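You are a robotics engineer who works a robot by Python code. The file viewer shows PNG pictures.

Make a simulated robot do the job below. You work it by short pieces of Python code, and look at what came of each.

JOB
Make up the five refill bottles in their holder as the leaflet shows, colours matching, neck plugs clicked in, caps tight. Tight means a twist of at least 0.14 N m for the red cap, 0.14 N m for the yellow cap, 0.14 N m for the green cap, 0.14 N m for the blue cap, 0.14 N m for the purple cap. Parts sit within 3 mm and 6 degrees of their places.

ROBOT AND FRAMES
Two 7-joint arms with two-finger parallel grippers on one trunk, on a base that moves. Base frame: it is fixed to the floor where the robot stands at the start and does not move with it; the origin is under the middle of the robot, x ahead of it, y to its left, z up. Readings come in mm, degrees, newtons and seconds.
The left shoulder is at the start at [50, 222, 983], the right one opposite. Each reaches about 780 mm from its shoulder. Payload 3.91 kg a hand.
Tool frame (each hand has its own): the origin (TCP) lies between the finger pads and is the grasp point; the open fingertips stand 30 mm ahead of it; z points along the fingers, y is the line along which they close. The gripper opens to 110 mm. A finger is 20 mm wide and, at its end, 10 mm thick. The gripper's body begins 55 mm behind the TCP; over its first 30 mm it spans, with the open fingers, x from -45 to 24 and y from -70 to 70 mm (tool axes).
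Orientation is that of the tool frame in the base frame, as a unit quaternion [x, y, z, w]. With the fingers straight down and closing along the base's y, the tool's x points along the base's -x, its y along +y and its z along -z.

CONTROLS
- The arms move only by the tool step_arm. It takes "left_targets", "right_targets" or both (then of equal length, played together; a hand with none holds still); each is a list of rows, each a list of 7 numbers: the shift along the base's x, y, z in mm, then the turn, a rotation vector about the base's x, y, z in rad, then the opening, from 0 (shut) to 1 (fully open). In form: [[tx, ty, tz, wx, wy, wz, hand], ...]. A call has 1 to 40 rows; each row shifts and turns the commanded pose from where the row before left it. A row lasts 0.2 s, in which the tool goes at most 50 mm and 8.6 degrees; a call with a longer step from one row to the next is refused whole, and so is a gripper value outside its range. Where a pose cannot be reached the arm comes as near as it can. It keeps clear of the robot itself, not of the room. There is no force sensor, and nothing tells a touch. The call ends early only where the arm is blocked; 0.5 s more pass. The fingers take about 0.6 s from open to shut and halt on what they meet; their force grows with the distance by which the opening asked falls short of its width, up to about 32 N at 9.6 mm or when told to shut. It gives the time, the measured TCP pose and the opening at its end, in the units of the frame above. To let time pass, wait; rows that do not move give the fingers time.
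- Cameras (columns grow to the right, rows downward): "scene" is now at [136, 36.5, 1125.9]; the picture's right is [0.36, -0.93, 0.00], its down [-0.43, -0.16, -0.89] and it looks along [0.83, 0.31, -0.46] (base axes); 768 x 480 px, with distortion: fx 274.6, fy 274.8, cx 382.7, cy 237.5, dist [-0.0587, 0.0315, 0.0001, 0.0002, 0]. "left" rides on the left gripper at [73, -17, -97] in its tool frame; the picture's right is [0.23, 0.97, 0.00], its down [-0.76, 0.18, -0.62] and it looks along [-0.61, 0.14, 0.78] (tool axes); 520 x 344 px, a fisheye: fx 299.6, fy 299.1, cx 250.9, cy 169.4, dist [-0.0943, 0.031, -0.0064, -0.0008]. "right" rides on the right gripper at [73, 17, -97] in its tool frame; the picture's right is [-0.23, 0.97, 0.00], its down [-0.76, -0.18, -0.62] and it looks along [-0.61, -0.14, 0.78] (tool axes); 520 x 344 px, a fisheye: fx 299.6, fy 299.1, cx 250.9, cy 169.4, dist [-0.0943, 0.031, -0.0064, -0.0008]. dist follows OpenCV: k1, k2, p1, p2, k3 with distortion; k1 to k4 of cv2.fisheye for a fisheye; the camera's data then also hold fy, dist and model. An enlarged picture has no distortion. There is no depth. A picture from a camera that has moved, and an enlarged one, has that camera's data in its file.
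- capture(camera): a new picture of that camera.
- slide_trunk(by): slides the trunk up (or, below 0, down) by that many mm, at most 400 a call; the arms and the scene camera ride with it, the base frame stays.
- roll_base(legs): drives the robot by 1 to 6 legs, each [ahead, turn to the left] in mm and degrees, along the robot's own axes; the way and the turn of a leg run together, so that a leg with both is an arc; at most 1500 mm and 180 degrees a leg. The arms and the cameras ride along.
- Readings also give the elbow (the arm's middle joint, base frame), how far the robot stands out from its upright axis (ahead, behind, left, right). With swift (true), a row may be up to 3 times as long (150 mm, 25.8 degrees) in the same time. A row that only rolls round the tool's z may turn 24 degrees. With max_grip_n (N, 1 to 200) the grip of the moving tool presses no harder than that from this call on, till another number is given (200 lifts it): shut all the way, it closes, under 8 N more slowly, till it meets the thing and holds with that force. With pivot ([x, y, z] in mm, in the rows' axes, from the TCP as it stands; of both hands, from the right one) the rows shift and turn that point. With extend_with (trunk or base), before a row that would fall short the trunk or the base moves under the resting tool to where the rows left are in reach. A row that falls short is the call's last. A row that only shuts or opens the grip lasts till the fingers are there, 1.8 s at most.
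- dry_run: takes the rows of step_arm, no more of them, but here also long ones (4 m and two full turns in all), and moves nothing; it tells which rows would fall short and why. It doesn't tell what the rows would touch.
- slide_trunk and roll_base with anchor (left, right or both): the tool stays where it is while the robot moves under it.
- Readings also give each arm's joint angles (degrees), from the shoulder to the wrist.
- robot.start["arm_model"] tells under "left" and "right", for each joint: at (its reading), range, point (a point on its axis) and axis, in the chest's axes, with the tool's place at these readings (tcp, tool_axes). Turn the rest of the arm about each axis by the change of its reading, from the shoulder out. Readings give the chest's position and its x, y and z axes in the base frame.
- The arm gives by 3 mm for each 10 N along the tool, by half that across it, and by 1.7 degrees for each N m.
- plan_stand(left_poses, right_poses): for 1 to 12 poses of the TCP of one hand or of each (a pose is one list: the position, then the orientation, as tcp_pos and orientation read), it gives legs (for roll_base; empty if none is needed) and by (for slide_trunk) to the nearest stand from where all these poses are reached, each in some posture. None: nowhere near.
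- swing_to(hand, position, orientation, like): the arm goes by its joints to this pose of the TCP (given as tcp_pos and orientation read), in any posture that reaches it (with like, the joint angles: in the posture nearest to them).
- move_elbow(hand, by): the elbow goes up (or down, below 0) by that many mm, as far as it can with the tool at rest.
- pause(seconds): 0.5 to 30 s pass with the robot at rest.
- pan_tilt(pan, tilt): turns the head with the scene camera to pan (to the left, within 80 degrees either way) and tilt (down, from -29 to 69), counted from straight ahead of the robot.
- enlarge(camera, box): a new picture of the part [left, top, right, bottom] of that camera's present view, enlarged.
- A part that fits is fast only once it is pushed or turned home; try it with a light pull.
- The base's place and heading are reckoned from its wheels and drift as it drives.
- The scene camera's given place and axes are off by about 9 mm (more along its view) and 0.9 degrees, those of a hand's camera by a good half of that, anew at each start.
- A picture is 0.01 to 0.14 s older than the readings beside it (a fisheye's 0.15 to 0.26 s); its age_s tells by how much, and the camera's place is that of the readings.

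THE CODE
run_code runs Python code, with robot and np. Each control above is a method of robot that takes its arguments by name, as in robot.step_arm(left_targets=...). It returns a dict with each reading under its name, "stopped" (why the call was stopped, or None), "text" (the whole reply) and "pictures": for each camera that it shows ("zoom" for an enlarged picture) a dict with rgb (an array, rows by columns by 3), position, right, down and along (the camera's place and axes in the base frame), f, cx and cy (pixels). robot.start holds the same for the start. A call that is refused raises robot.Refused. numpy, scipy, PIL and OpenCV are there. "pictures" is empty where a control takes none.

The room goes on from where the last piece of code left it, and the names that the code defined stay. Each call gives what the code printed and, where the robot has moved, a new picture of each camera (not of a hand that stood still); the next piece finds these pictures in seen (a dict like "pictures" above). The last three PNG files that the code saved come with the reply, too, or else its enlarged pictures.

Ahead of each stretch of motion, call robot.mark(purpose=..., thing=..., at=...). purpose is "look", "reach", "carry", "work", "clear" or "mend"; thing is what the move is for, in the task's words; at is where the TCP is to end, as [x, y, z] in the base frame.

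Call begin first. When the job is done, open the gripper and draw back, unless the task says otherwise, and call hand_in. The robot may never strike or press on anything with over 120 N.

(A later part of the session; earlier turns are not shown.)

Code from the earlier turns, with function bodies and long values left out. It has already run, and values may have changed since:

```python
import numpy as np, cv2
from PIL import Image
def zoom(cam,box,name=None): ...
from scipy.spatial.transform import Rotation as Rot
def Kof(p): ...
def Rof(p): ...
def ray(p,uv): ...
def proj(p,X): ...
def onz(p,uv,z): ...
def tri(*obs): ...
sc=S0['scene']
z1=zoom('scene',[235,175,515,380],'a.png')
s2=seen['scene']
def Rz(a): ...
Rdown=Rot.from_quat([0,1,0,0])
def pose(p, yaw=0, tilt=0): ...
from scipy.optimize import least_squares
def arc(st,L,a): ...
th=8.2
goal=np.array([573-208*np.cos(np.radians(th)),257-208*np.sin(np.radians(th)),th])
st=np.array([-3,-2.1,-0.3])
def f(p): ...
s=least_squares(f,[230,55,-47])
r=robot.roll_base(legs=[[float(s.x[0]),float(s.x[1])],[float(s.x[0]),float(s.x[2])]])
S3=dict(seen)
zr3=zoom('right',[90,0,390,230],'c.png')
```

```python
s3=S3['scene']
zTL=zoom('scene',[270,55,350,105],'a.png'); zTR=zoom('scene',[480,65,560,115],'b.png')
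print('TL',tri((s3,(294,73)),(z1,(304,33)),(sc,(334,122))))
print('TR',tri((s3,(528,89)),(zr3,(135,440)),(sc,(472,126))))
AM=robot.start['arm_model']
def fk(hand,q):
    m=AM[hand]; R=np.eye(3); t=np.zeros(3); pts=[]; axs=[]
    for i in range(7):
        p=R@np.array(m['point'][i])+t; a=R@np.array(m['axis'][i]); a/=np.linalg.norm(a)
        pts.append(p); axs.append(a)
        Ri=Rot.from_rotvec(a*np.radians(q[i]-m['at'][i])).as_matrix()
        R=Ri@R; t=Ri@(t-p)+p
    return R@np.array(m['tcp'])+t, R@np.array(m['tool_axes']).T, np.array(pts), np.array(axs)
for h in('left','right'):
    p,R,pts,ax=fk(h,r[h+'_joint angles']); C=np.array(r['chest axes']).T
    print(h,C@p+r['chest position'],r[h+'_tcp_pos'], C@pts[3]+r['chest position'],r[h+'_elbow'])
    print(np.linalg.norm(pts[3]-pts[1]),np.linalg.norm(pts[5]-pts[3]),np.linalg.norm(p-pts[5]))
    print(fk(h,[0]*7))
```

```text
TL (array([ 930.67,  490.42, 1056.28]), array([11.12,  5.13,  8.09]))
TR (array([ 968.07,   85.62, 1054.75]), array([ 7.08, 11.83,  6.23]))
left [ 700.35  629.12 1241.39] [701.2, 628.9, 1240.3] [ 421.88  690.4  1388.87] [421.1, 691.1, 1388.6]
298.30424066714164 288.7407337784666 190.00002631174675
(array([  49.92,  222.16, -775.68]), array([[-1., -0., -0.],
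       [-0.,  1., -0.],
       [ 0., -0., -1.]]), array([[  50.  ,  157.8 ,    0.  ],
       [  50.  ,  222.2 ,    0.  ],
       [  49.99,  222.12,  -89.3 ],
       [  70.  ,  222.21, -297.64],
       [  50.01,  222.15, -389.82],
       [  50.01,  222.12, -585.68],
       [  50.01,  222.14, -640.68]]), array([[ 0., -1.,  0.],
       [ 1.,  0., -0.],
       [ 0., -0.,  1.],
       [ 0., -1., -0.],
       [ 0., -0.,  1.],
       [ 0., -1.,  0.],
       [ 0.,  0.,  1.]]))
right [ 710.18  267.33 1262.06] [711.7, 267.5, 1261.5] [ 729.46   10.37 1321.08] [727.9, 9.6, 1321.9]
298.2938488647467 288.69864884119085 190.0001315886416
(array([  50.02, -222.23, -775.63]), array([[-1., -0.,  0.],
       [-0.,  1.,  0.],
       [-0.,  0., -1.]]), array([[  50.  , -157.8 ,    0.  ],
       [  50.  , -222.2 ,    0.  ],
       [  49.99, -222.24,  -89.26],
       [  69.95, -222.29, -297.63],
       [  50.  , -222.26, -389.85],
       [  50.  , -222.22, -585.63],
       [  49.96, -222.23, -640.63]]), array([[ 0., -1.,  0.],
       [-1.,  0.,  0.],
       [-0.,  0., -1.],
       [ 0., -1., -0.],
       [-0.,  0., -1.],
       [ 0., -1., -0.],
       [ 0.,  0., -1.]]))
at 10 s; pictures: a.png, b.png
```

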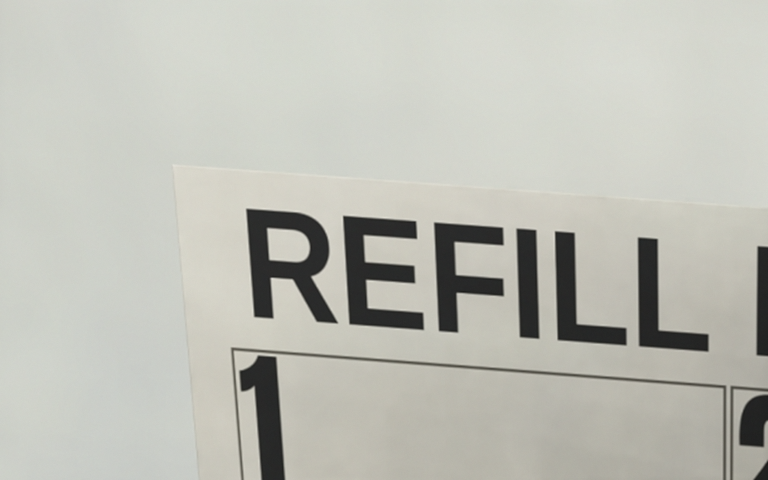

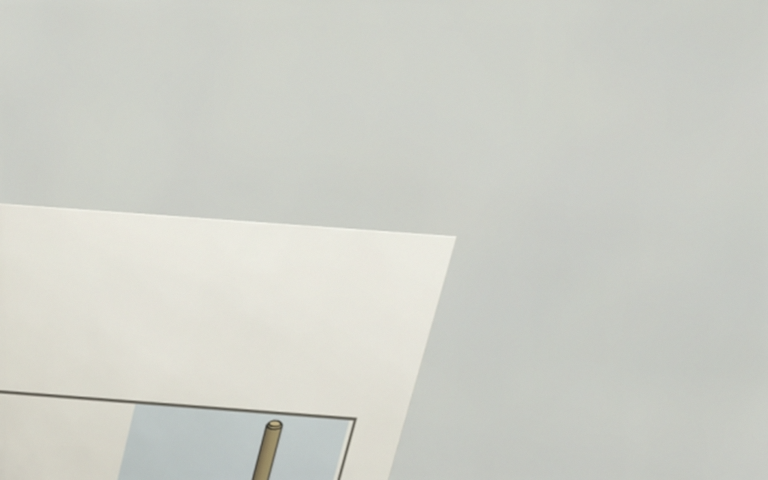

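```python
print('TR',tri((zTR,(456,236)),(zr3,(135,440))))
ST=dict(r)   # latest readings
def upd(r):
    global ST
    for k,v in r.items():
        if k!='pictures': ST[k]=v
    return r
def cur(h): return np.array(ST[h+'_tcp_pos'],float), Rot.from_quat(ST[h+'_orientation'])
OPEN={'left':1.0,'right':1.0}
def Rtool(yaw=0,tilt=0,roll=0):
    # yaw about z; tilt>0 leans the fingers toward the yaw heading; roll about the tool's z
    return Rz(yaw)*Rot.from_euler('y',-tilt,degrees=True)*Rdown*Rz(roll)
def path(h,wps,step=40,astep=7.0,start=None,n=None,blend=0.25,ease=True):
    """wps: list of (pos, Rot or None, opening or None). Returns dense poses on a corner-rounded path."""
    p0,R0=start if start else cur(h)
    P=[p0];Rs=[R0];O=[OPEN[h]]
    for w in wps:
        P.append(np.array(w[0],float)); Rs.append(w[1] if len(w)>1 and w[1] is not None else Rs[-1]); O.append(w[2] if len(w)>2 and w[2] is not None else O[-1])
    L=[max(np.linalg.norm(P[i+1]-P[i])/step,np.degrees((Rs[i+1]*Rs[i].inv()).magnitude())/astep,1e-3) for i in range(len(P)-1)]
    S=np.r_[0,np.cumsum(L)]
    def at(s):
        i=min(np.searchsorted(S,s,side='right')-1,len(L)-1); t=(s-S[i])/L[i]
        return P[i]+(P[i+1]-P[i])*t, Rot.from_rotvec((Rs[i+1]*Rs[i].inv()).as_rotvec()*t)*Rs[i], O[i]+(O[i+1]-O[i])*t
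    T=S[-1]
    N=n or max(1,int(np.ceil(T+(1.5 if ease and T>1 else 0))))
    if ease and N>=3:
        w=np.ones(N); w[0]=0.45; w[-1]=0.35
        if N>=6: w[1]=0.9; w[-2]=0.8
    else: w=np.ones(N)
    ss=np.cumsum(w)/w.sum()*T
    return [(p0,R0,O[0])]+[at(s) for s in ss]
def rows_of(ps):
    return [list(map(float,np.r_[b[0]-a[0],(b[1]*a[1].inv()).as_rotvec(),np.clip(b[2],0,1)])) for a,b in zip(ps[:-1],ps[1:])]
def brief(r,hs=('left','right')):
    for h in hs: print(h,r[h+'_tcp_pos'],r[h+'_orientation'],'gap',r[h+'_finger_gap'],'q',r[h+'_joint angles'],'elb',r[h+'_elbow'])
    print('t',r['time_s'],'chest',r['chest position'],'stopped',r['stopped'])
def run(h,rows,**kw):
    for i in range(0,len(rows),40):
        r=upd(robot.step_arm(**{h+'_targets':rows[i:i+40]},**kw)); OPEN[h]=rows[i:i+40][-1][6]
        if r['stopped']: break
    brief(r,(h,)); return r
def go(h,wps,kw={},**k): return run(h,rows_of(path(h,wps,**k)),**kw)
def dry(h,wps,**k):
    t=robot.dry_run(**{h+'_targets':rows_of(path(h,wps,**k))})['text']; print(t); return t
w=[([935,215,1205],Rtool(9))]
dry('right',w)
robot.mark(purpose='look',thing='neck plugs behind the leaflet',at=[935,215,1205])
r=go('right',w)
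print(r['text']); print(r['pictures'].keys())
```

```text
TR (array([1000.01,   68.35, 1033.7 ]), array([8.21, 8.21]))
every row is in reach
right [935.2, 213.9, 1205.4] [-0.077, 0.997, 0.001, 0.001] gap 110.2 q [112.7, 12.3, -94.0, 48.8, -73.6, 105.0, -141.6] elb [734.9, 25.2, 1312.2]
t 12.3 chest [370.3, 233.4, 1201.9] stopped None
time_s: 12.3
left_tcp_pos: [701.3, 628.8, 1240.5]
left_orientation: [-0.082, 0.997, 0.0, 0.0]
left_finger_gap: 110.0
left_joint angles: [-17.4, 130.3, 33.8, 94.6, 129.1, -96.1, 24.9]
left_elbow: [420.9, 693.5, 1385.4]
right_tcp_pos: [935.2, 213.9, 1205.4]
right_orientation: [-0.077, 0.997, 0.001, 0.001]
right_finger_gap: 110.2
right_joint angles: [112.7, 12.3, -94.0, 48.8, -73.6, 105.0, -141.6]
right_elbow: [734.9, 25.2, 1312.2]
right joints allow a turn about the tool's z of: [320.0, -30.0]
trunk travel left (down, up): [-444.0, 38.0]
robot x, y, heading: [370.7, 233.3, 9.3]
stands out: [601.0, 293.0, 515.0, 331.0]
chest position: [370.3, 233.4, 1201.9]
chest axes: [[0.9865, 0.1639, 0.0], [-0.1639, 0.9865, 0.0], [0.0, 0.0, 1.0]]
head pan, tilt: [-0.1, 58.0]
dict_keys([])
at 12 s; pictures: scene, right
```

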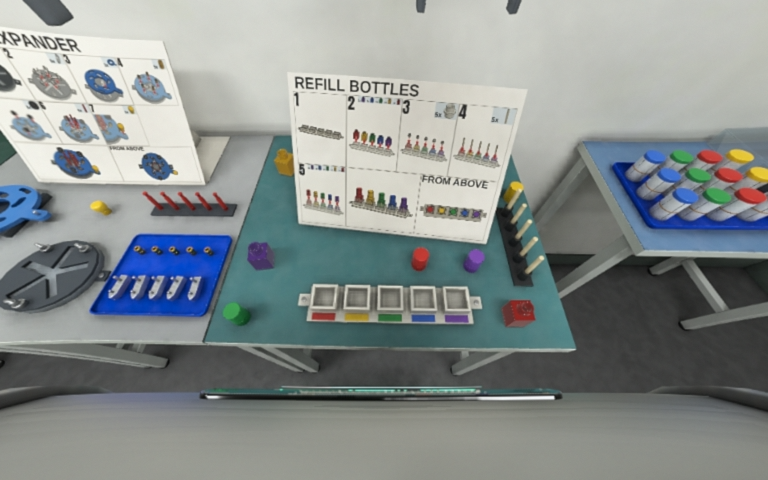

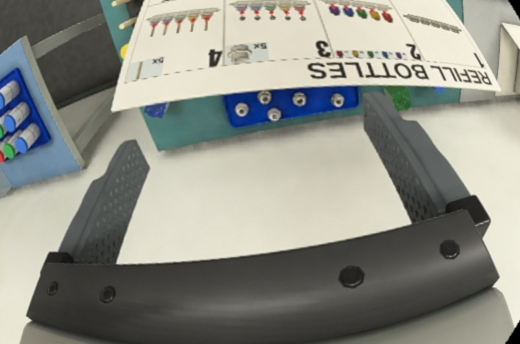

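```python
S4=dict(seen); r4=S4['right']
zr4=zoom('right',[215,40,375,170],'a.png')
zr4b=zoom('right',[350,40,510,170],'b.png')
zr4c=zoom('right',[95,40,235,170],'c.png')
print('TR',tri((zTR,(456,236)),(r4,(111,111))), tri((zr3,(135,440)),(r4,(111,111))))
print('TL',tri((zTL,(173,164)),(r4,(501,90))))
for uv in [(241,108),(264,97),(275,114),(299,99),(338,99)]: print(onz(r4,uv,800))
print('BR',onz(r4,(160,151),783),'green',onz(r4,(402,103),840),'blue',onz(r4,(155,107),830))
```

```text
TR (array([ 972.88,   77.59, 1047.1 ]), array([7.98, 7.98])) (array([ 964.12,   82.27, 1069.88]), array([0.24, 0.24]))
TL (array([ 949.79,  505.65, 1057.28]), array([10.1, 10.1]))
[1111.62  186.32  800.  ]
[1091.72  230.43  800.  ]
[1128.98  249.42  800.  ]
[1099.2   295.43  800.  ]
[1101.04  371.77  800.  ]
BR [1206.73   -1.98  783.  ] green [1088.74  493.15  840.  ] blue [1077.32   31.99  830.  ]
at 12 s; pictures: a.png, b.png, c.png
```

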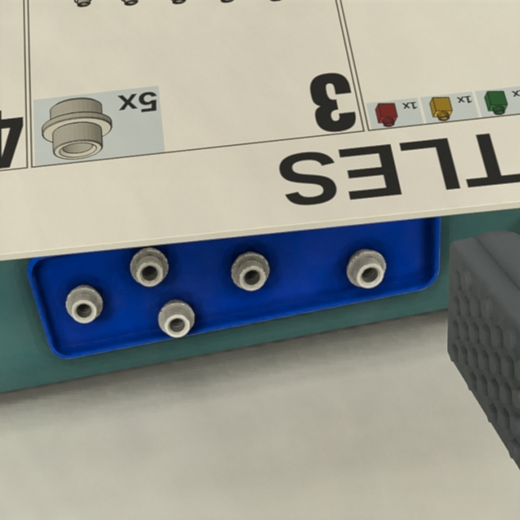

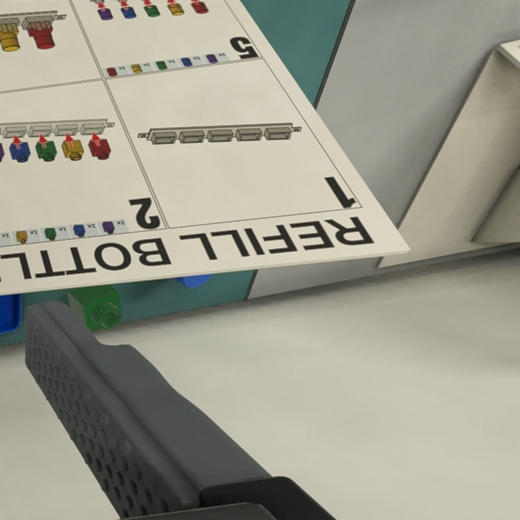

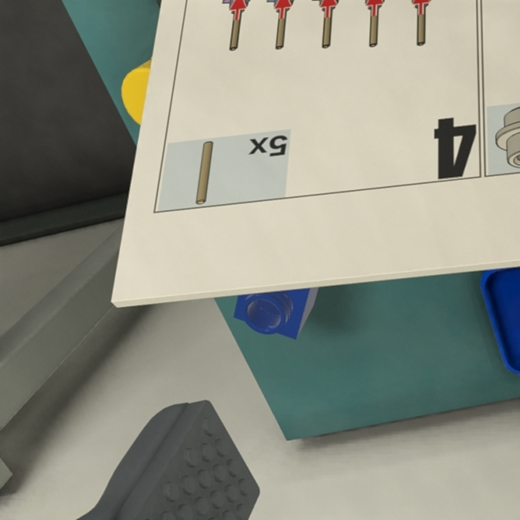

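```python
def r2w(p):
    C=np.array(ST['chest axes']).T; c=np.array(ST['chest position'],float).copy(); c[2]=0
    return C@np.array(p,float)+c
def w2r(p):
    C=np.array(ST['chest axes']).T; c=np.array(ST['chest position'],float).copy(); c[2]=0
    return (np.array(p,float)-c)@C
w=[(r2w([185,490,1120]),Rtool(-98))]
dry('left',w)
```

```text
every row is in reach
at 12 s; pictures: scene
```

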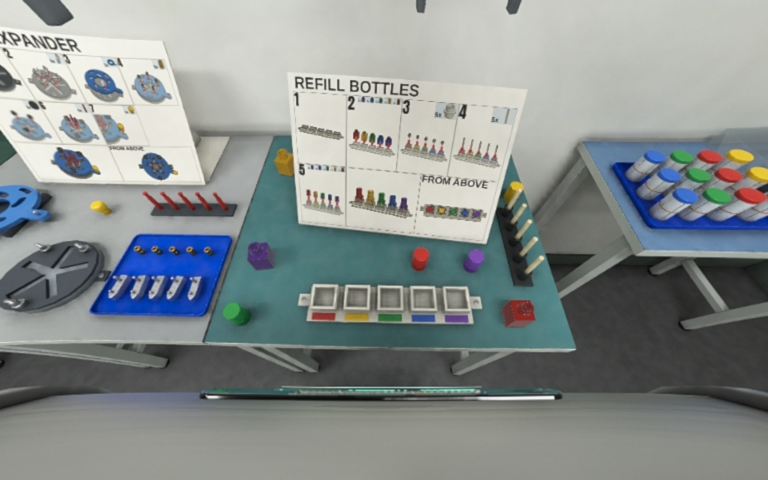

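```python
robot.mark(purpose='look',thing='room between the robot and the table',at=list(map(float,w[0][0])))
r=go('left',w)
print(r['text'])
```

```text
left [471.4, 746.8, 1120.0] [0.755, 0.656, -0.002, 0.0] gap 110.0 q [67.2, 127.8, -56.5, 122.1, 109.8, -95.3, -108.2] elb [197.2, 682.1, 1278.4]
t 16.3 chest [370.4, 233.5, 1202.5] stopped None
time_s: 16.3
left_tcp_pos: [471.4, 746.8, 1120.0]
left_orientation: [0.755, 0.656, -0.002, 0.0]
left_finger_gap: 110.0
left_joint angles: [67.2, 127.8, -56.5, 122.1, 109.8, -95.3, -108.2]
left_elbow: [197.2, 682.1, 1278.4]
right_tcp_pos: [935.5, 213.7, 1205.7]
right_orientation: [-0.077, 0.997, 0.001, 0.002]
right_finger_gap: 110.2
right_joint angles: [112.7, 12.4, -94.0, 49.0, -73.7, 104.8, -141.5]
right_elbow: [734.9, 25.2, 1312.2]
left joints allow a turn about the tool's z of: [60.0, -290.0]
trunk travel left (down, up): [-444.0, 38.0]
robot x, y, heading: [370.7, 233.3, 9.3]
stands out: [601.0, 293.0, 590.0, 331.0]
chest position: [370.4, 233.5, 1202.5]
chest axes: [[0.9865, 0.1639, -0.0001], [-0.1639, 0.9865, 0.0], [0.0001, 0.0, 1.0]]
head pan, tilt: [-0.1, 58.0]
at 16 s; pictures: scene, left
```

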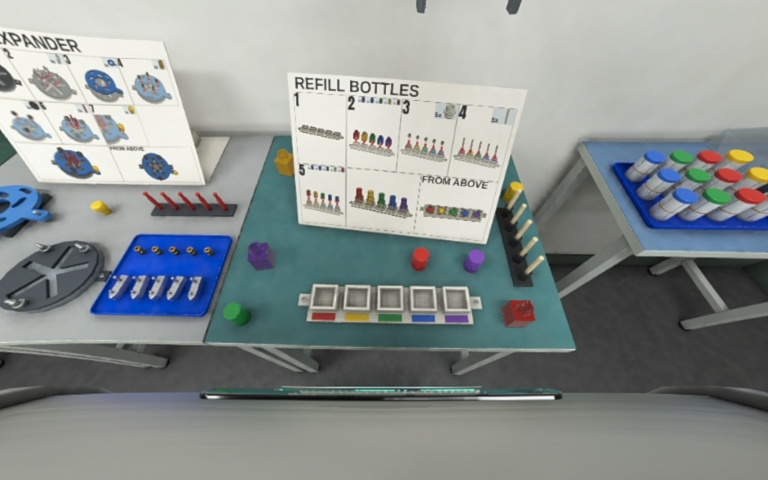

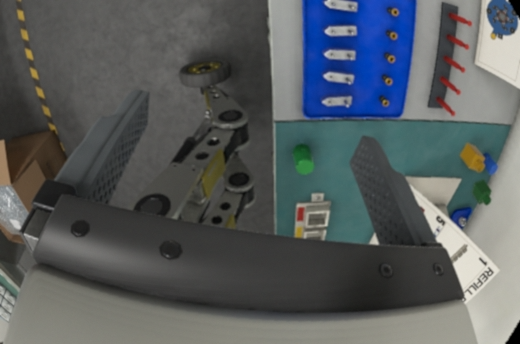

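```python
S5=dict(seen); l5=S5['left']
zl5=zoom('left',[110,45,300,240],'a.png')
zl5b=zoom('left',[390,120,520,260],'b.png')
zl5c=zoom('left',[0,0,520,344],'c.png')
print(w2r(l5['position']))
```

```text
[ 191.45  565.46 1218.21]
at 16 s; pictures: a.png, b.png, c.png
```

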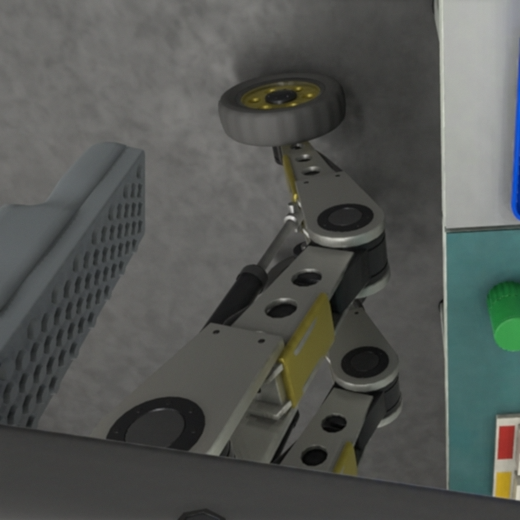

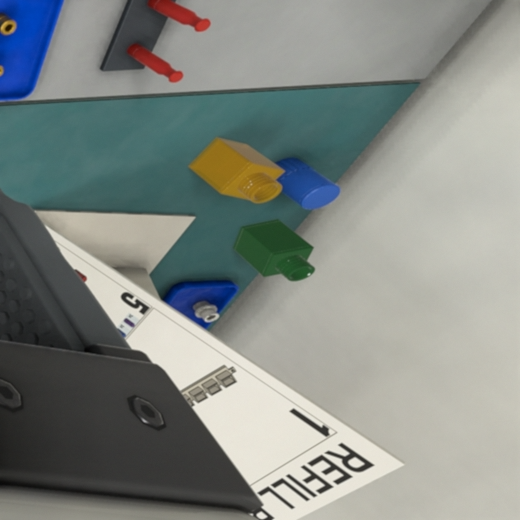

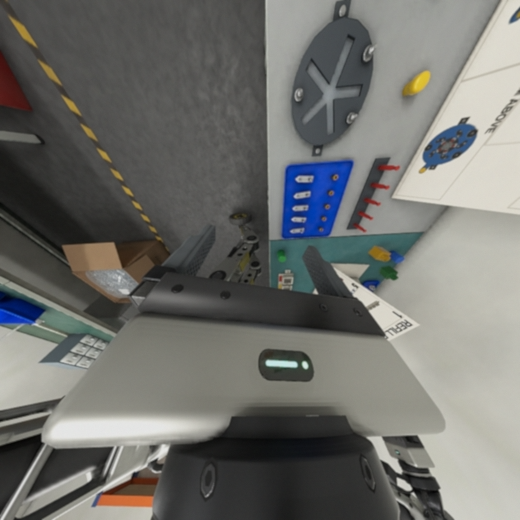

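```python
C=np.array(ST['chest axes']).T
o=w2r(zl5['position'])
for n,uv in dict(hub=(281,97),wf=(346,103),wb=(219,108),wheel_in=(281,146),knee=(345,217),kneefront=(384,220),rknee=(365,360),rkneefront=(401,395),hip=(155,420),hipfront=(275,375)).items():
    d=ray(zl5,uv)@C
    print(n,'|',[np.round(o+d*(y-o[1])/d[1]) for y in ((330,300,270,240) if n[0] in 'w' or n=='hub' else (-120,-160,-200) if n[0]=='r' else (250,210,170))])
for uv in [(274,122),(276,235)]: print('edge',w2r(onz(l5,uv,783)))
print('green',tri((zl5b,(298,268)),(zr4b,(103,318))), 'TL',tri((zl5b,(405,464)),(zr4b,(410,251))),tri((zl5b,(405,464)),(zTL,(173,164))))
print('base corner',onz(zl5b,(195,216),786))
print('plug L',tri((zl5b,(211,315)),(zr4,(369,272))))
```

```text
hub | [array([ 55., 330., 505.]), array([ 37., 300., 414.]), array([ 20., 270., 323.]), array([  3., 240., 232.])]
wf | [array([126., 330., 537.]), array([117., 300., 451.]), array([109., 270., 364.]), array([101., 240., 277.])]
wb | [array([ -7., 330., 525.]), array([-33., 300., 436.]), array([-58., 270., 348.]), array([-83., 240., 260.])]
wheel_in | [array([ 72., 330., 637.]), array([ 57., 300., 563.]), array([ 42., 270., 488.]), array([ 27., 240., 414.])]
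knee | [array([121., 250., 628.]), array([112., 210., 553.]), array([103., 170., 478.])]
kneefront | [array([159., 250., 639.]), array([155., 210., 566.]), array([151., 170., 492.])]
rknee | [array([  96., -120.,  410.]), array([  91., -160.,  363.]), array([  85., -200.,  316.])]
rkneefront | [array([ 153., -120.,  494.]), array([ 150., -160.,  452.]), array([ 148., -200.,  410.])]
hip | [array([  6., 250., 897.]), array([-17., 210., 856.]), array([-41., 170., 816.])]
hipfront | [array([ 83., 250., 857.]), array([ 69., 210., 812.]), array([ 56., 170., 766.])]
edge [210.24 316.23 783.02]
edge [207.98  18.11 783.02]
green (array([1085.31,  487.9 ,  851.42]), array([0.8, 0.8])) TL (array([ 950.22,  509.45, 1065.6 ]), array([2.14, 2.14])) (array([ 954.28,  502.03, 1054.72]), array([7.43, 7.43]))
base corner [1011.64  496.91  786.  ]
plug L (array([1097.62,  367.99,  818.36]), array([0.18, 0.18]))
at 16 s; pictures: none, as the robot has not moved
```

```python
def show(img,name,sc=1):
    if sc!=1: img=cv2.resize(img,None,fx=sc,fy=sc,interpolation=cv2.INTER_CUBIC)
    Image.fromarray(img).save(name)
def sphere_outline(p,c,rad,n=40):
    d=c-p['position']; D=np.linalg.norm(d); d=d/D
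    a=np.cross(d,[0.1,0.2,1]); a/=np.linalg.norm(a); b=np.cross(d,a)
    t=np.linspace(0,2*np.pi,n); rr=rad/np.sqrt(1-(rad/D)**2)
    return proj(p,c+rr*(np.outer(np.cos(t),a)+np.outer(np.sin(t),b)))
k=3
img=cv2.resize(sc['rgb'],None,fx=k,fy=k,interpolation=cv2.INTER_CUBIC)
p,R,pts,ax=fk('left',robot.start['left_joint angles']); c0=np.array(robot.start['chest position'])
for c,rad in [(pts[5],45),(pts[5]*.75+pts[3]*.25,40),(pts[5]*.5+pts[3]*.5,40),(pts[6],40)]:
    cv2.polylines(img,[np.int32((sphere_outline(sc,c+c0,rad)+.5)*k)],True,(255,0,0),1)
for X in [p,p+R@[73,-17,-97],p+R@[0,70,-55],p+R@[0,-70,-55],p+R@[0,100,-110],p+R@[0,-100,-110]]:
    cv2.circle(img,tuple(np.int32((proj(sc,X+c0)+.5)*k)),3,(0,255,0),-1)
show(img[:720,:1000],'a.png')
p,R,pts,ax=fk('right',robot.start['right_joint angles'])
for X in [p,p+R@[0,70,-55],p+R@[0,-70,-55],p+R@[24,70,-55],p+R@[24,-70,-55],p+R@[24,70,-85],p+R@[24,-70,-85],p+R@[0,55,30],p+R@[0,-55,30]]:
    cv2.circle(img,tuple(np.int32((proj(sc,X+c0)+.5)*k)),3,(0,255,0),-1)
show(img[:950,1300:],'b.png')
```

```text
at 16 s; pictures: a.png, b.png
```

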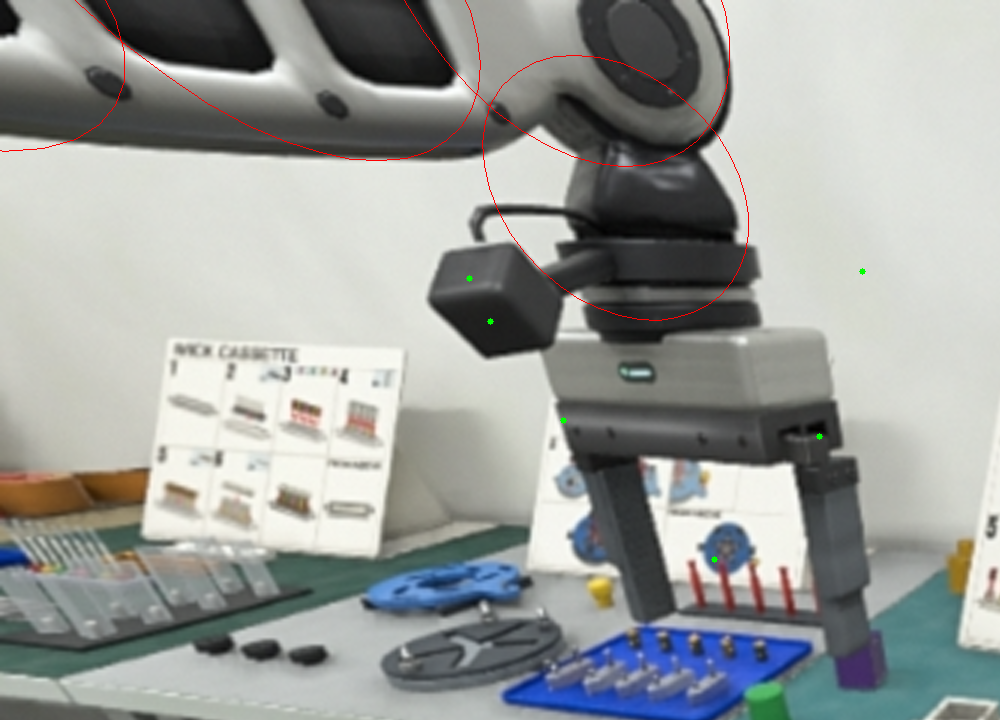

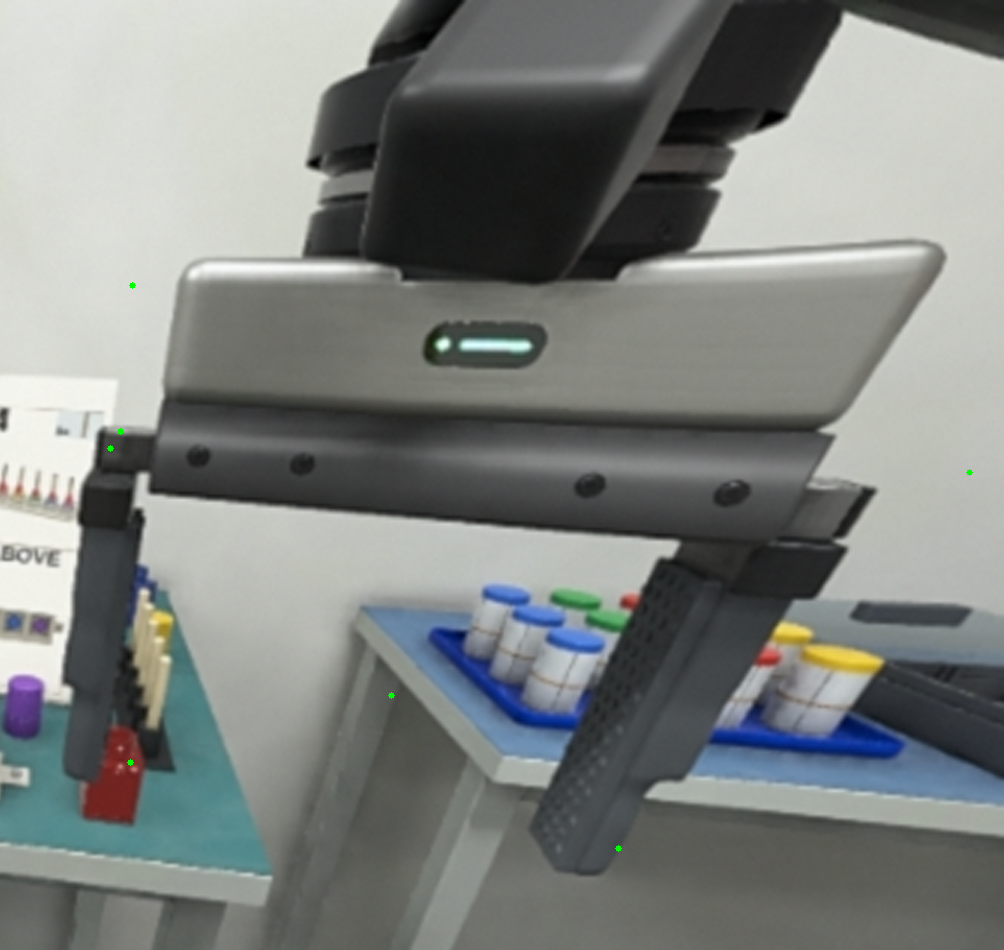

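```python
import time
def Rx_(a): c,s=np.cos(a),np.sin(a); return np.array([[1,0,0],[0,c,-s],[0,s,c]])
def Ry_(a): c,s=np.cos(a),np.sin(a); return np.array([[c,0,s],[0,1,0],[-s,0,c]])
def Rz_(a): c,s=np.cos(a),np.sin(a); return np.array([[c,-s,0],[s,c,0],[0,0,1]])
LIM=np.array(AM['left']['range'])
T0=np.diag([-1.,1,-1])
def FK(h,q):
    s=1 if h=='left' else -1; a=np.radians(q)
    S=np.array([50,s*222.2,0.])
    R3=Ry_(-a[0])@Rx_(s*a[1])@Rz_(s*a[2])
    E=S+R3@[20,0,-297.6]; R4=R3@Ry_(-a[3])
    W=E+R4@[-20,0,-288.0]
    R7=R4@Rz_(s*a[4])@Ry_(-a[5])@Rz_(s*a[6])
    return W+R7@[0,0,-190.],R7@T0,S,E,W,R3,R4
def wrap(a): return (np.array(a)+180)%360-180
def IK(h,p,R,swiv):
    """chest frame; swiv: 0 = elbow straight up, + = elbow outward. returns list of q within limits"""
    s=1 if h=='left' else -1; S=np.array([50,s*222.2,0.]); W=p-190*R[:,2]
    d=W-S; D=np.linalg.norm(d); l1=np.hypot(20,297.6); l2=np.hypot(20,288)
    if D>l1+l2-0.5 or D<100: return []
    n=d/D; up=np.array([0,0,1.])-n*n[2]; up/=np.linalg.norm(up); out=np.cross(up,n)*s
    a=(l1*l1-l2*l2+D*D)/2/D; rr=np.sqrt(l1*l1-a*a); w=np.radians(swiv)
    e=up*np.cos(w)+out*np.sin(w); E=S+a*n+rr*e
    bend=np.arccos((D*D-l1*l1-l2*l2)/2/l1/l2); q4=bend+np.arctan2(20,297.6)+np.arctan2(20,288)
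    e1=np.array([20,0,-297.6]); w1=e1+Ry_(-q4)@[-20,0,-288.]
    def fr(a,b):
        x=a/np.linalg.norm(a); y=np.cross(a,b); y/=np.linalg.norm(y); return np.stack([x,y,np.cross(x,y)],1)
    R3=fr(E-S,d)@fr(e1,w1).T; R4=R3@Ry_(-q4)
    e_=Rot.from_matrix(R3).as_euler('YXZ',degrees=True)
    A=[(-e_[0],s*e_[1],s*e_[2]),(-(e_[0]+180),s*(180-e_[1]),s*(e_[2]+180))]
    z_=Rot.from_matrix(R4.T@R@T0).as_euler('ZYZ',degrees=True)
    B=[(s*z_[0],-z_[1],s*z_[2]),(s*(z_[0]+180),z_[1],s*(z_[2]+180))]
    o=[]
    for a_ in A:
        for b_ in B:
            q=wrap(np.r_[a_,np.degrees(q4),b_])
            if np.all(q>=LIM[:,0]) and np.all(q<=LIM[:,1]): o.append(q)
    return o
def swivel(h,q):
    s=1 if h=='left' else -1; p,R,S,E,W,_,_=FK(h,q); n=(W-S)/np.linalg.norm(W-S)
    up=np.array([0,0,1.])-n*n[2]; up/=np.linalg.norm(up); out=np.cross(up,n)*s
    return np.degrees(np.arctan2((E-S)@out,(E-S)@up))
for h in('left','right'):
    q=ST[h+'_joint angles']; p,R,*_=FK(h,q); print(h,p,fk(h,q)[0],swivel(h,q),q,IK(h,p,R,swivel(h,q)), swivel(h,robot.start[h+'_joint angles']))
# obstacles
LF=np.array([[807,500,783],[823,80,783],[964,83,1068],[950,508,1068.]])
def dquad(X,Q):
    o=Q[0]; a=Q[1]-o; b=Q[3]-o; la=np.linalg.norm(a); lb=np.linalg.norm(b); a=a/la; b=b-a*(a@b); b/=np.linalg.norm(b)
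    d=X-o; u=d@a; v=d@b; w=d@np.cross(a,b)
    return np.sqrt((u-np.clip(u,-5,la+5))**2+(v-np.clip(v,0,lb))**2+w**2)
WALL=(np.array([1103+15,680.]),np.array([np.cos(np.radians(8.6)),np.sin(np.radians(8.6))]))
def spheres(h,q,chest,head,gap=40):
    p,R,S,E,W,R3,R4=FK(h,q); s=1 if h=='left' else -1
    t=np.linspace(0,1,12)[:,None]; Ws=W+R4@[0,0,240.]
    X=[S+(E-S)*t,E+(W-E)*t,W+(p-95*R[:,2]-W)*t]; r_=[np.full(12,58.),np.r_[58,54,50,np.full(9,45.)],np.r_[46,44,42,np.full(9,38.)]]
    loc=[[x,y,z] for x in(-25,5) for y in(-52,-25,0,25,52) for z in(-72,-85)]
    X.append(p+np.array(loc)@R.T); r_.append(np.full(len(loc),22.))
    X.append(p+np.array([[82,-19*s,-107]])@R.T); r_.append([30.])
    loc=[[0,sg*(gap/2+7),z] for sg in(-1,1) for z in(-40,-20,0,18)]
    X.append(p+np.array(loc)@R.T); r_.append(np.full(len(loc),12.))
    X=np.vstack(X)@Rz_(np.radians(head)).T+chest
    return X,np.concatenate(r_)
def clear(h,q,chest,head):
    X,r_=spheres(h,q,np.array(chest,float),head)
    return (dquad(X,LF)-r_).min(), (-(X[:,:2]-WALL[0])@WALL[1]-r_).min()
def solve(h,p,R,chest,head,sw=range(-30,120,10)):
    Cm=Rz_(np.radians(head)); o=[]
    for s in sw:
        for q in IK(h,Cm.T@(np.array(p)-chest),Cm.T@R.as_matrix(),s):
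            o.append((s,q,*clear(h,q,chest,head),np.minimum(q-LIM[:,0],LIM[:,1]-q).min()))
    return o
import warnings; warnings.filterwarnings('ignore')
T={'plug1':(1112,186,838),'plug2':(1092,230,838),'plug3':(1129,249,838),'plug4':(1099,295,838),'plug5':(1098,368,838)}
for nm,p in T.items():
  for h,hd in [('right',40),('right',55),('right',70),('right',85),('left',-45),('left',-60),('left',-75)]:
    best=None
    for cz in(1140,1190,1238):
      for tilt in(-5,0,5,10,15):
        for yaw in(0,):
          for o in solve(h,p,Rtool(9,tilt),np.array([370.5,233.3,cz]),hd+9,sw=(0,15,30)):
            if o[4]>3 and(best is None or o[2]>best[0]): best=(o[2],o[3],cz,tilt,o[0],np.round(o[1]))
    print(nm,h,hd,best and (np.round(best[:5]),best[5]))
```

```text
left [183.55 489.84 -82.04] [183.67 489.96 -82.04] 85.35265700793985 [67.2, 127.8, -56.5, 122.1, 109.8, -95.3, -108.2] [array([  67.2,  127.8,  -56.5,  122.1,  109.8,  -95.3, -108.2]), array([ 67.2, 127.8, -56.5, 122.1, -70.2,  95.3,  71.8])] 66.31737055707771
right [ 553.39 -111.      3.18] [ 553.48 -111.04    3.15] 81.57931630491875 [112.7, 12.4, -94.0, 49.0, -73.7, 104.8, -141.5] [array([ 112.7,   12.4,  -94. ,   49. ,  106.3, -104.8,   38.5]), array([ 112.7,   12.4,  -94. ,   49. ,  -73.7,  104.8, -141.5])] 93.39489339121675
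plug1 right 40 (array([ -10.,   52., 1140.,   15.,   15.]), array([-62., 132.,  -6.,  67., 154., -29.,  13.]))
plug1 right 55 (array([  17.,   39., 1190.,    5.,   15.]), array([-61., 111., -13.,  59., 159., -38.,   2.]))
plug1 right 70 (array([  23.,   32., 1190.,    0.,    0.]), array([150.,  80., 120.,  53.,   0.,  46., 165.]))
plug1 right 85 (array([   7.,   32., 1140.,    0.,    0.]), array([  50.,  111., -142.,   50.,    0.,   53.,  159.]))
plug1 left -45 None
plug1 left -60 (array([ -12.,   39., 1238.,    5.,   30.]), array([  75.,   40., -142.,   23.,  144.,  -55.,   34.]))
plug1 left -75 (array([  13.,   32., 1238.,    0.,   30.]), array([  77.,   65., -141.,   38.,  144.,  -52.,   31.]))
plug2 right 40 (array([ -14.,   65., 1140.,   15.,   15.]), array([-61., 137.,  -5.,  72., 148., -27.,  24.]))
plug2 right 55 (array([  15.,   30., 1238.,   -5.,   30.]), array([  80.,   68., -143.,   43.,  144.,  -55.,   10.]))
plug2 right 70 (array([  23.,   46., 1238.,    0.,   15.]), array([-41.,  95., -35.,  56., 158., -40.,   1.]))
plug2 right 85 (array([  16.,   46., 1190.,    0.,    0.]), array([  48.,  106., -139.,   57.,    0.,   43.,  163.]))
plug2 left -45 None
plug2 left -60 (array([ -11.,   30., 1238.,   -5.,   30.]), array([  73.,   44., -140.,   22.,  150.,  -64.,   25.]))
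plug2 left -75 (array([  20.,   46., 1190.,    0.,   15.]), array([-63., 114., -10.,  60., 159., -43.,  26.]))
plug3 right 40 (array([ -10.,   19., 1238.,   10.,   30.]), array([  76.,   42., -143.,   27.,  144.,  -47.,   13.]))
plug3 right 55 (array([  13.,   13., 1238.,    5.,   30.]), array([  78.,   66., -141.,   39.,  142.,  -47.,   12.]))
plug3 right 70 (array([  24.,   13., 1190.,    5.,   15.]), array([149.,  80., 136.,  54., 160., -41.,   1.]))
plug3 right 85 (array([  15.,   19., 1190.,   10.,    0.]), array([  47.,  104., -138.,   56.,    5.,   34.,  161.]))
plug3 left -45 None
plug3 left -60 (array([ -13.,   13., 1238.,    5.,   30.]), array([  71.,   45., -138.,   18.,  145.,  -56.,   25.]))
plug3 left -75 (array([  17.,   13., 1140.,    5.,    0.]), array([ -58.,  122.,  -28.,   58.,   -2.,   43., -166.]))
plug4 right 40 None
plug4 right 55 (array([  11.,   29., 1140.,    0.,   15.]), array([-62., 125.,  -8.,  58., 161., -50.,  13.]))
plug4 right 70 (array([  23.,   29., 1190.,    0.,   15.]), array([-44., 104., -31.,  59., 159., -44.,   8.]))
plug4 right 85 (array([  18.,   29., 1190.,    0.,   15.]), array([  51.,  105., -127.,   56.,  160.,  -45.,    1.]))
plug4 left -45 None
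plug4 left -60 (array([   4.,   35., 1140.,    5.,   15.]), array([-62., 129.,  -7.,  62., 157., -43.,  27.]))
plug4 left -75 (array([  21.,   29., 1190.,    0.,   15.]), array([-55., 108., -19.,  58., 159., -44.,  18.]))
plug5 right 40 None
plug5 right 55 (array([  -4.,   19., 1238.,    0.,   30.]), array([  75.,   49., -140.,   27.,  146.,  -57.,   19.]))
plug5 right 70 (array([  18.,   25., 1190.,    5.,   15.]), array([-58., 111., -16.,  61., 156., -38.,  19.]))
plug5 right 85 (array([  19.,   25., 1238.,    5.,   15.]), array([  47.,   94., -123.,   54.,  157.,  -36.,   10.]))
plug5 left -45 (array([ -19.,   25., 1238.,    5.,   30.]), array([  77.,   40., -143.,   25.,  145.,  -53.,   20.]))
plug5 left -60 (array([   6.,   19., 1238.,    0.,   30.]), array([  79.,   64., -142.,   39.,  144.,  -51.,   18.]))
plug5 left -75 (array([  18.,   19., 1190.,    0.,   15.]), array([142.,  79., 143.,  55., 160., -46.,   9.]))
at 16 s; pictures: none, as the robot has not moved
```

```python
TH=np.radians(8.6); O_=np.array([576.3,256.0])
def uv2w(u,v): return O_+np.array([u*np.cos(TH)-v*np.sin(TH),u*np.sin(TH)+v*np.cos(TH)])
def w2uv(p): d=np.array(p[:2])-O_; return np.array([d@[np.cos(TH),np.sin(TH)],d@[-np.sin(TH),np.cos(TH)]])
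for n,uv in dict(blueFL=(631,250),blueBL=(577,142),FR=(575,349),blueFront=(767,251)).items(): print(n,w2uv(onz(s3,uv,783)),onz(s3,uv,783))
print('legs',[w2uv(onz(s3,uv,0)) for uv in [(456,373),(313,371),(687,327)]])
def rect_pts(x0,x1,y0,y1,n=9):
    t=np.linspace(0,1,n)
    return np.vstack([np.c_[x0+(x1-x0)*t,np.full(n,y0)],np.c_[x0+(x1-x0)*t,np.full(n,y1)],np.c_[np.full(n,x0),y0+(y1-y0)*t],np.c_[np.full(n,x1),y0+(y1-y0)*t]])
BODY=rect_pts(-293,85,-170,170,25); LOW=np.vstack([rect_pts(-135,105,-220,220,25),rect_pts(0,175,-160,160,15)])
def dbox(P,u0,u1,v0,v1):
    du=np.maximum(u0-P[:,0],P[:,0]-u1); dv=np.maximum(v0-P[:,1],P[:,1]-v1)
    return np.where((du<0)&(dv<0),np.maximum(du,dv),np.hypot(np.maximum(du,0),np.maximum(dv,0))).min()
def base_clear(u,v,hd):
    M=Rz_(np.radians(hd))[:2,:2]; B=BODY@M.T+[u,v]; L=LOW@M.T+[u,v]
    return min(dbox(B,0,580,-336,2000),dbox(B,192,560,-1400,-555),dbox(L,12,560,-322,-285),dbox(L,12,560,285,390),dbox(L,210,560,-615,-572))
res=[]
t0=time.time()
for hd in range(45,125,15):
  for u in range(-120,121,30):
    for v in range(-600,-380,25):
      bc=base_clear(u,v,hd)
      if bc<25 or bc>70: continue
      xy=uv2w(u,v); worst=[]
      for nm in('plug5','plug4','plug1'):
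        best=-99
        for cz in(1090,1200):
          for tilt in(0,25):
            for yaw in(85,):
              o=solve('right',T[nm],Rtool(yaw,tilt),np.r_[xy,cz],hd+8.6,sw=(75,))
              for k in o:
                if k[4]>3 and k[1][3]>25: best=max(best,k[2])
        worst.append(best)
      res.append((min(worst),bc,u,v,hd,worst))
res.sort(key=lambda a:-a[0])
for a in res[:20]: print(np.round(a[:5]),np.round(a[5]))
print(time.time()-t0)
```

```text
blueFL [ 206.1  -531.25] [ 859.53 -238.45  783.  ]
blueBL [ 565.53 -544.78] [1216.94 -198.09  783.  ]
FR [   0.24 -332.95] [626.33 -73.17 783.  ]
blueFront [ 208.45 -802.08] [ 902.34 -505.89  783.  ]
legs [array([  37.38, -303.26]), array([ 36.86, 313.32]), array([  244.17, -1415.55])]
[  23.   28.  -60. -525.   90.] [ 23.  75. 102.]
[  -4.   50.  -60. -550.   90.] [ -4.  71. 102.]
[ -19.   28.  -90. -525.   90.] [-19.  58.  97.]
[ -99.   62. -120. -525.   45.] [-99 -99 -99]
[ -99.   45. -120. -500.   45.] [-99 -99 -99]
[ -99.   28. -120. -475.   45.] [-99. -99.  74.]
[ -99.   63.  -90. -600.   45.] [-99 -99 -99]
[ -99.   64.  -90. -575.   45.] [-99 -99 -99]
[ -99.   58.  -90. -550.   45.] [-99 -99 -99]
[ -99.   41.  -90. -525.   45.] [-99 -99 -99]
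[ -99.   33.  -60. -600.   45.] [-99 -99 -99]
[ -99.   34.  -60. -575.   45.] [-99 -99 -99]
[ -99.   37.  -60. -550.   45.] [-99 -99 -99]
[ -99.   68. -120. -525.   60.] [-99. -99.  85.]
[ -99.   45. -120. -500.   60.] [-99. -99.  87.]
[ -99.   57.  -90. -600.   60.] [-99 -99 -99]
[ -99.   57.  -90. -575.   60.] [-99. -99.  87.]
[ -99.   57.  -90. -550.   60.] [-99. -99.  92.]
[ -99.   53.  -90. -525.   60.] [-99. -99.  94.]
[ -99.   30.  -90. -500.   60.] [-99. -99.  95.]
0.43034839630126953
at 16 s; pictures: none, as the robot has not moved
```

```python
import pickle
def snap(cam,box,name=None):
    r=robot.enlarge(camera=cam,box=[float(b) for b in box]); p=dict(r['pictures']['zoom']); p['cam']=cam
    if cam!='scene': p['tcp']=cur(cam)
    p['base']=list(ST['robot x, y, heading'])
    if name: Image.fromarray(p['rgb']).save(name)
    return p
hA1=snap('scene',[292,262,420,342],'a.png')
hA2=snap('scene',[365,262,493,342],'b.png')
pbA=snap('scene',[200,215,328,295],'c.png')
rbA=snap('scene',[455,270,583,350])
print({k:v for k,v in hA1.items() if k!='rgb'})
```

```text
{'position': array([ 486.4,  253. , 1295.9]), 'right': array([ 0.16, -0.99,  0.  ]), 'down': array([-0.84, -0.14, -0.53]), 'along': array([ 0.52,  0.09, -0.85]), 'f': 1621.2, 'cx': 544.1, 'cy': -144.8, 'age_s': 0.028, 'cam': 'scene', 'base': [370.7, 233.3, 9.3]}
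at 16 s; pictures: a.png, b.png, c.png
```

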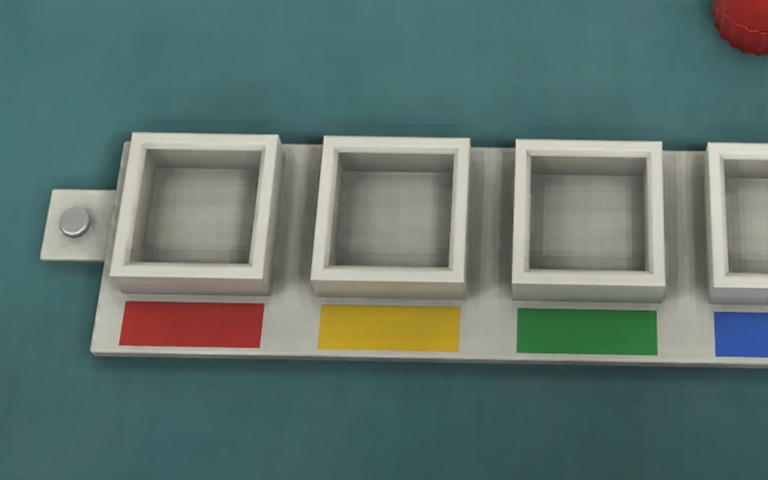

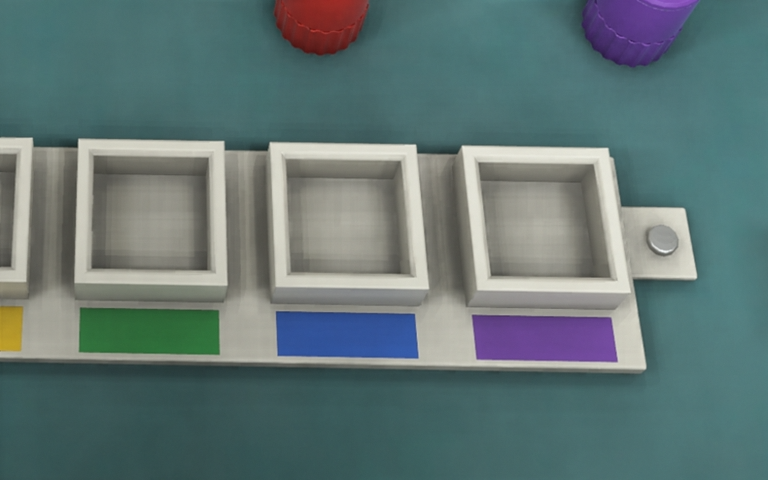

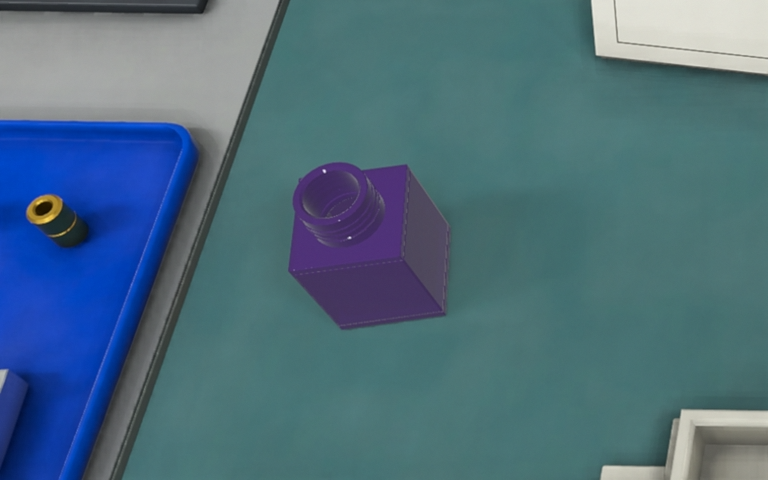

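```python
def box_pt(x,y,yaw,a,sx,sy,z): return np.r_[np.array([x,y])+Rz_(np.radians(yaw))[:2,:2]@[sx*a/2,sy*a/2],z]
def fit_bottle(obs,zt,x0,fix=None):
    # obs: (pic, key, uv); key=(sx,sy,top) or 'neck'
    def f(v):
        x,y,yaw,a,H,Hn=v[:6]
        if fix: a,H,Hn=fix
        e=[]
        for p,k,uv in obs:
            X=np.array([x,y,zt+Hn]) if k=='neck' else box_pt(x,y,yaw,a,k[0],k[1],zt+H*k[2])
            e+=list((proj(p,X)-uv)*np.linalg.norm(X-p['position'])/p['f'])
        return np.r_[e,1e-4*(v[3:6]-np.array(x0[3:6]))]
    s=least_squares(f,x0); return s.x,np.abs(s.fun).max()
obs=[(pbA,(-1,1,1),(289,271)),(pbA,(-1,-1,1),(403,260)),(pbA,(1,-1,1),(407,165)),(pbA,(1,1,1),(299,178)),(pbA,(-1,1,0),(341,329)),(pbA,(-1,-1,0),(445,316)),(pbA,(1,-1,0),(449,226)),(pbA,'neck',(329,193))]
print(fit_bottle(obs,783,[700,545,15,38,50,66]))
for z in (805,810):
  A=onz(hA1,[(131,132),(279,135),(266,279),(110,276)],z); B=onz(hA2,[(461,146),(609,149),(631,293),(476,290)],z)
  print(A,A.mean(0),B,B.mean(0),np.linalg.norm(A.mean(0)-B.mean(0))/4,np.linalg.norm(A[0]-A[1]),np.linalg.norm(A[1]-A[2]))
print(onz(hA1,[(121,301),(119,346),(91,352)],787))
show(rbA['rgb'],'a.png')
```

```text
(array([703.72, 539.91,  18.35,  36.11,  43.32,  60.13]), np.float64(0.85053584359828))
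[[663.55 417.32 805.  ]
 [670.32 369.95 805.  ]
 [623.92 362.2  805.  ]
 [617.02 409.72 805.  ]] [643.7 389.8 805. ] [[698.96 172.48 805.  ]
 [705.67 125.51 805.  ]
 [659.46 118.85 805.  ]
 [652.67 165.69 805.  ]] [679.19 145.63 805.  ] 61.68204243162733 47.85313399801508 47.0447182798309
[[661.75 415.64 810.  ]
 [668.45 368.75 810.  ]
 [622.52 361.09 810.  ]
 [615.69 408.13 810.  ]] [642.1 388.4 810. ] [[696.79 173.3  810.  ]
 [703.44 126.81 810.  ]
 [657.7  120.21 810.  ]
 [650.98 166.58 810.  ]] [677.23 146.73 810.  ] 61.05378777251521 47.365731940589804 46.5655502386836
[[614.66 409.61 787.  ]
 [600.97 406.01 787.  ]
 [597.77 414.04 787.  ]]
at 16 s; pictures: a.png
```

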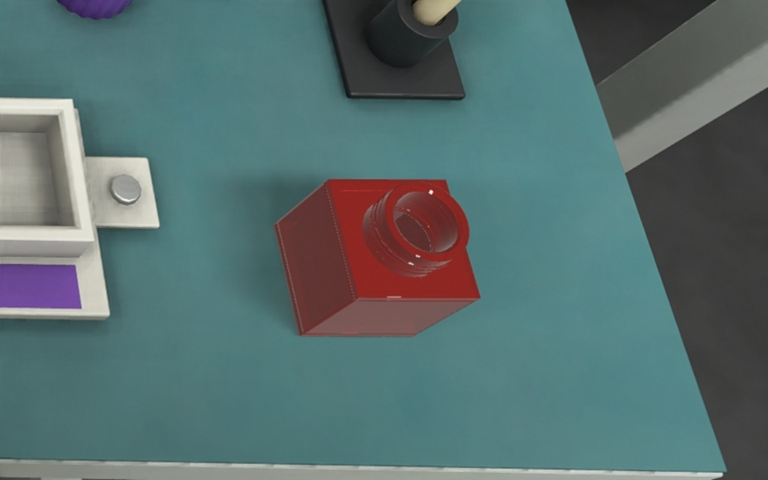

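```python
w=[([704,540,925],Rtool(-72),0.66)]
dry('left',w+[([704,540,840],),([704,540,900],),([679,146,900],Rtool(-82)),([679,146,842],)])
robot.mark(purpose='reach',thing='purple bottle',at=[704,540,840])
r=go('left',w)
print(swivel('left',r['left_joint angles']))
```

```text
every row is in reach
left [704.6, 539.9, 925.6] [0.588, 0.809, 0.003, -0.002] gap 72.5 q [52.0, 58.0, -62.3, 116.6, 70.1, -93.8, -28.2] elb [488.7, 725.0, 1102.0]
t 19.3 chest [372.6, 233.7, 1203.5] stopped None
103.22693138332055
at 19 s; pictures: scene, left
```

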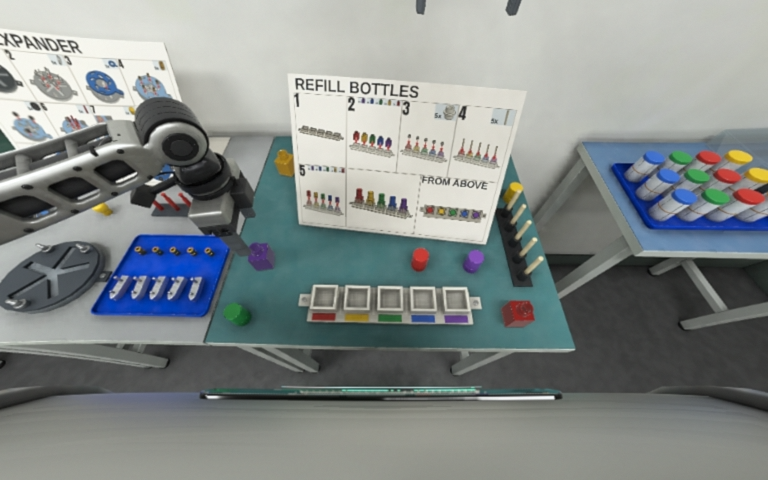

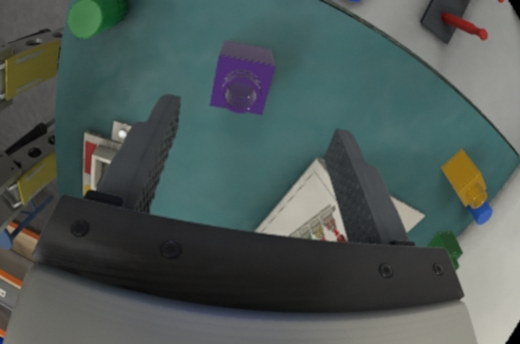

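```python
pl1=snap('left',[198,35,286,123],'a.png')
fl1a=snap('left',[120,85,208,173],'b.png')
fl1b=snap('left',[305,118,393,206],'c.png')
full1=dict(seen['left']); full1['tcp']=cur('left'); full1['cam']='left'
p,R=cur('left'); print(R.inv().apply(pl1['position']-p), R.inv().apply(Rof(pl1).T), R.inv().apply(Rof(full1).T),pl1['f'],pl1['cx'],pl1['cy'])
print(repr(pl1['position']),pl1['right'].tolist())
```

```text
[ 72.22 -16.8  -98.06] [[ 0.23  0.97  0.  ]
 [-0.76  0.18 -0.62]
 [-0.61  0.14  0.78]] [[ 0.23  0.97  0.  ]
 [-0.76  0.18 -0.62]
 [-0.61  0.14  0.78]] 1512.3 310.4 756.7
array([ 666.3,  602.7, 1024.1]) [0.8556, 0.5176, 0.0032]
at 19 s; pictures: a.png, b.png, c.png
```

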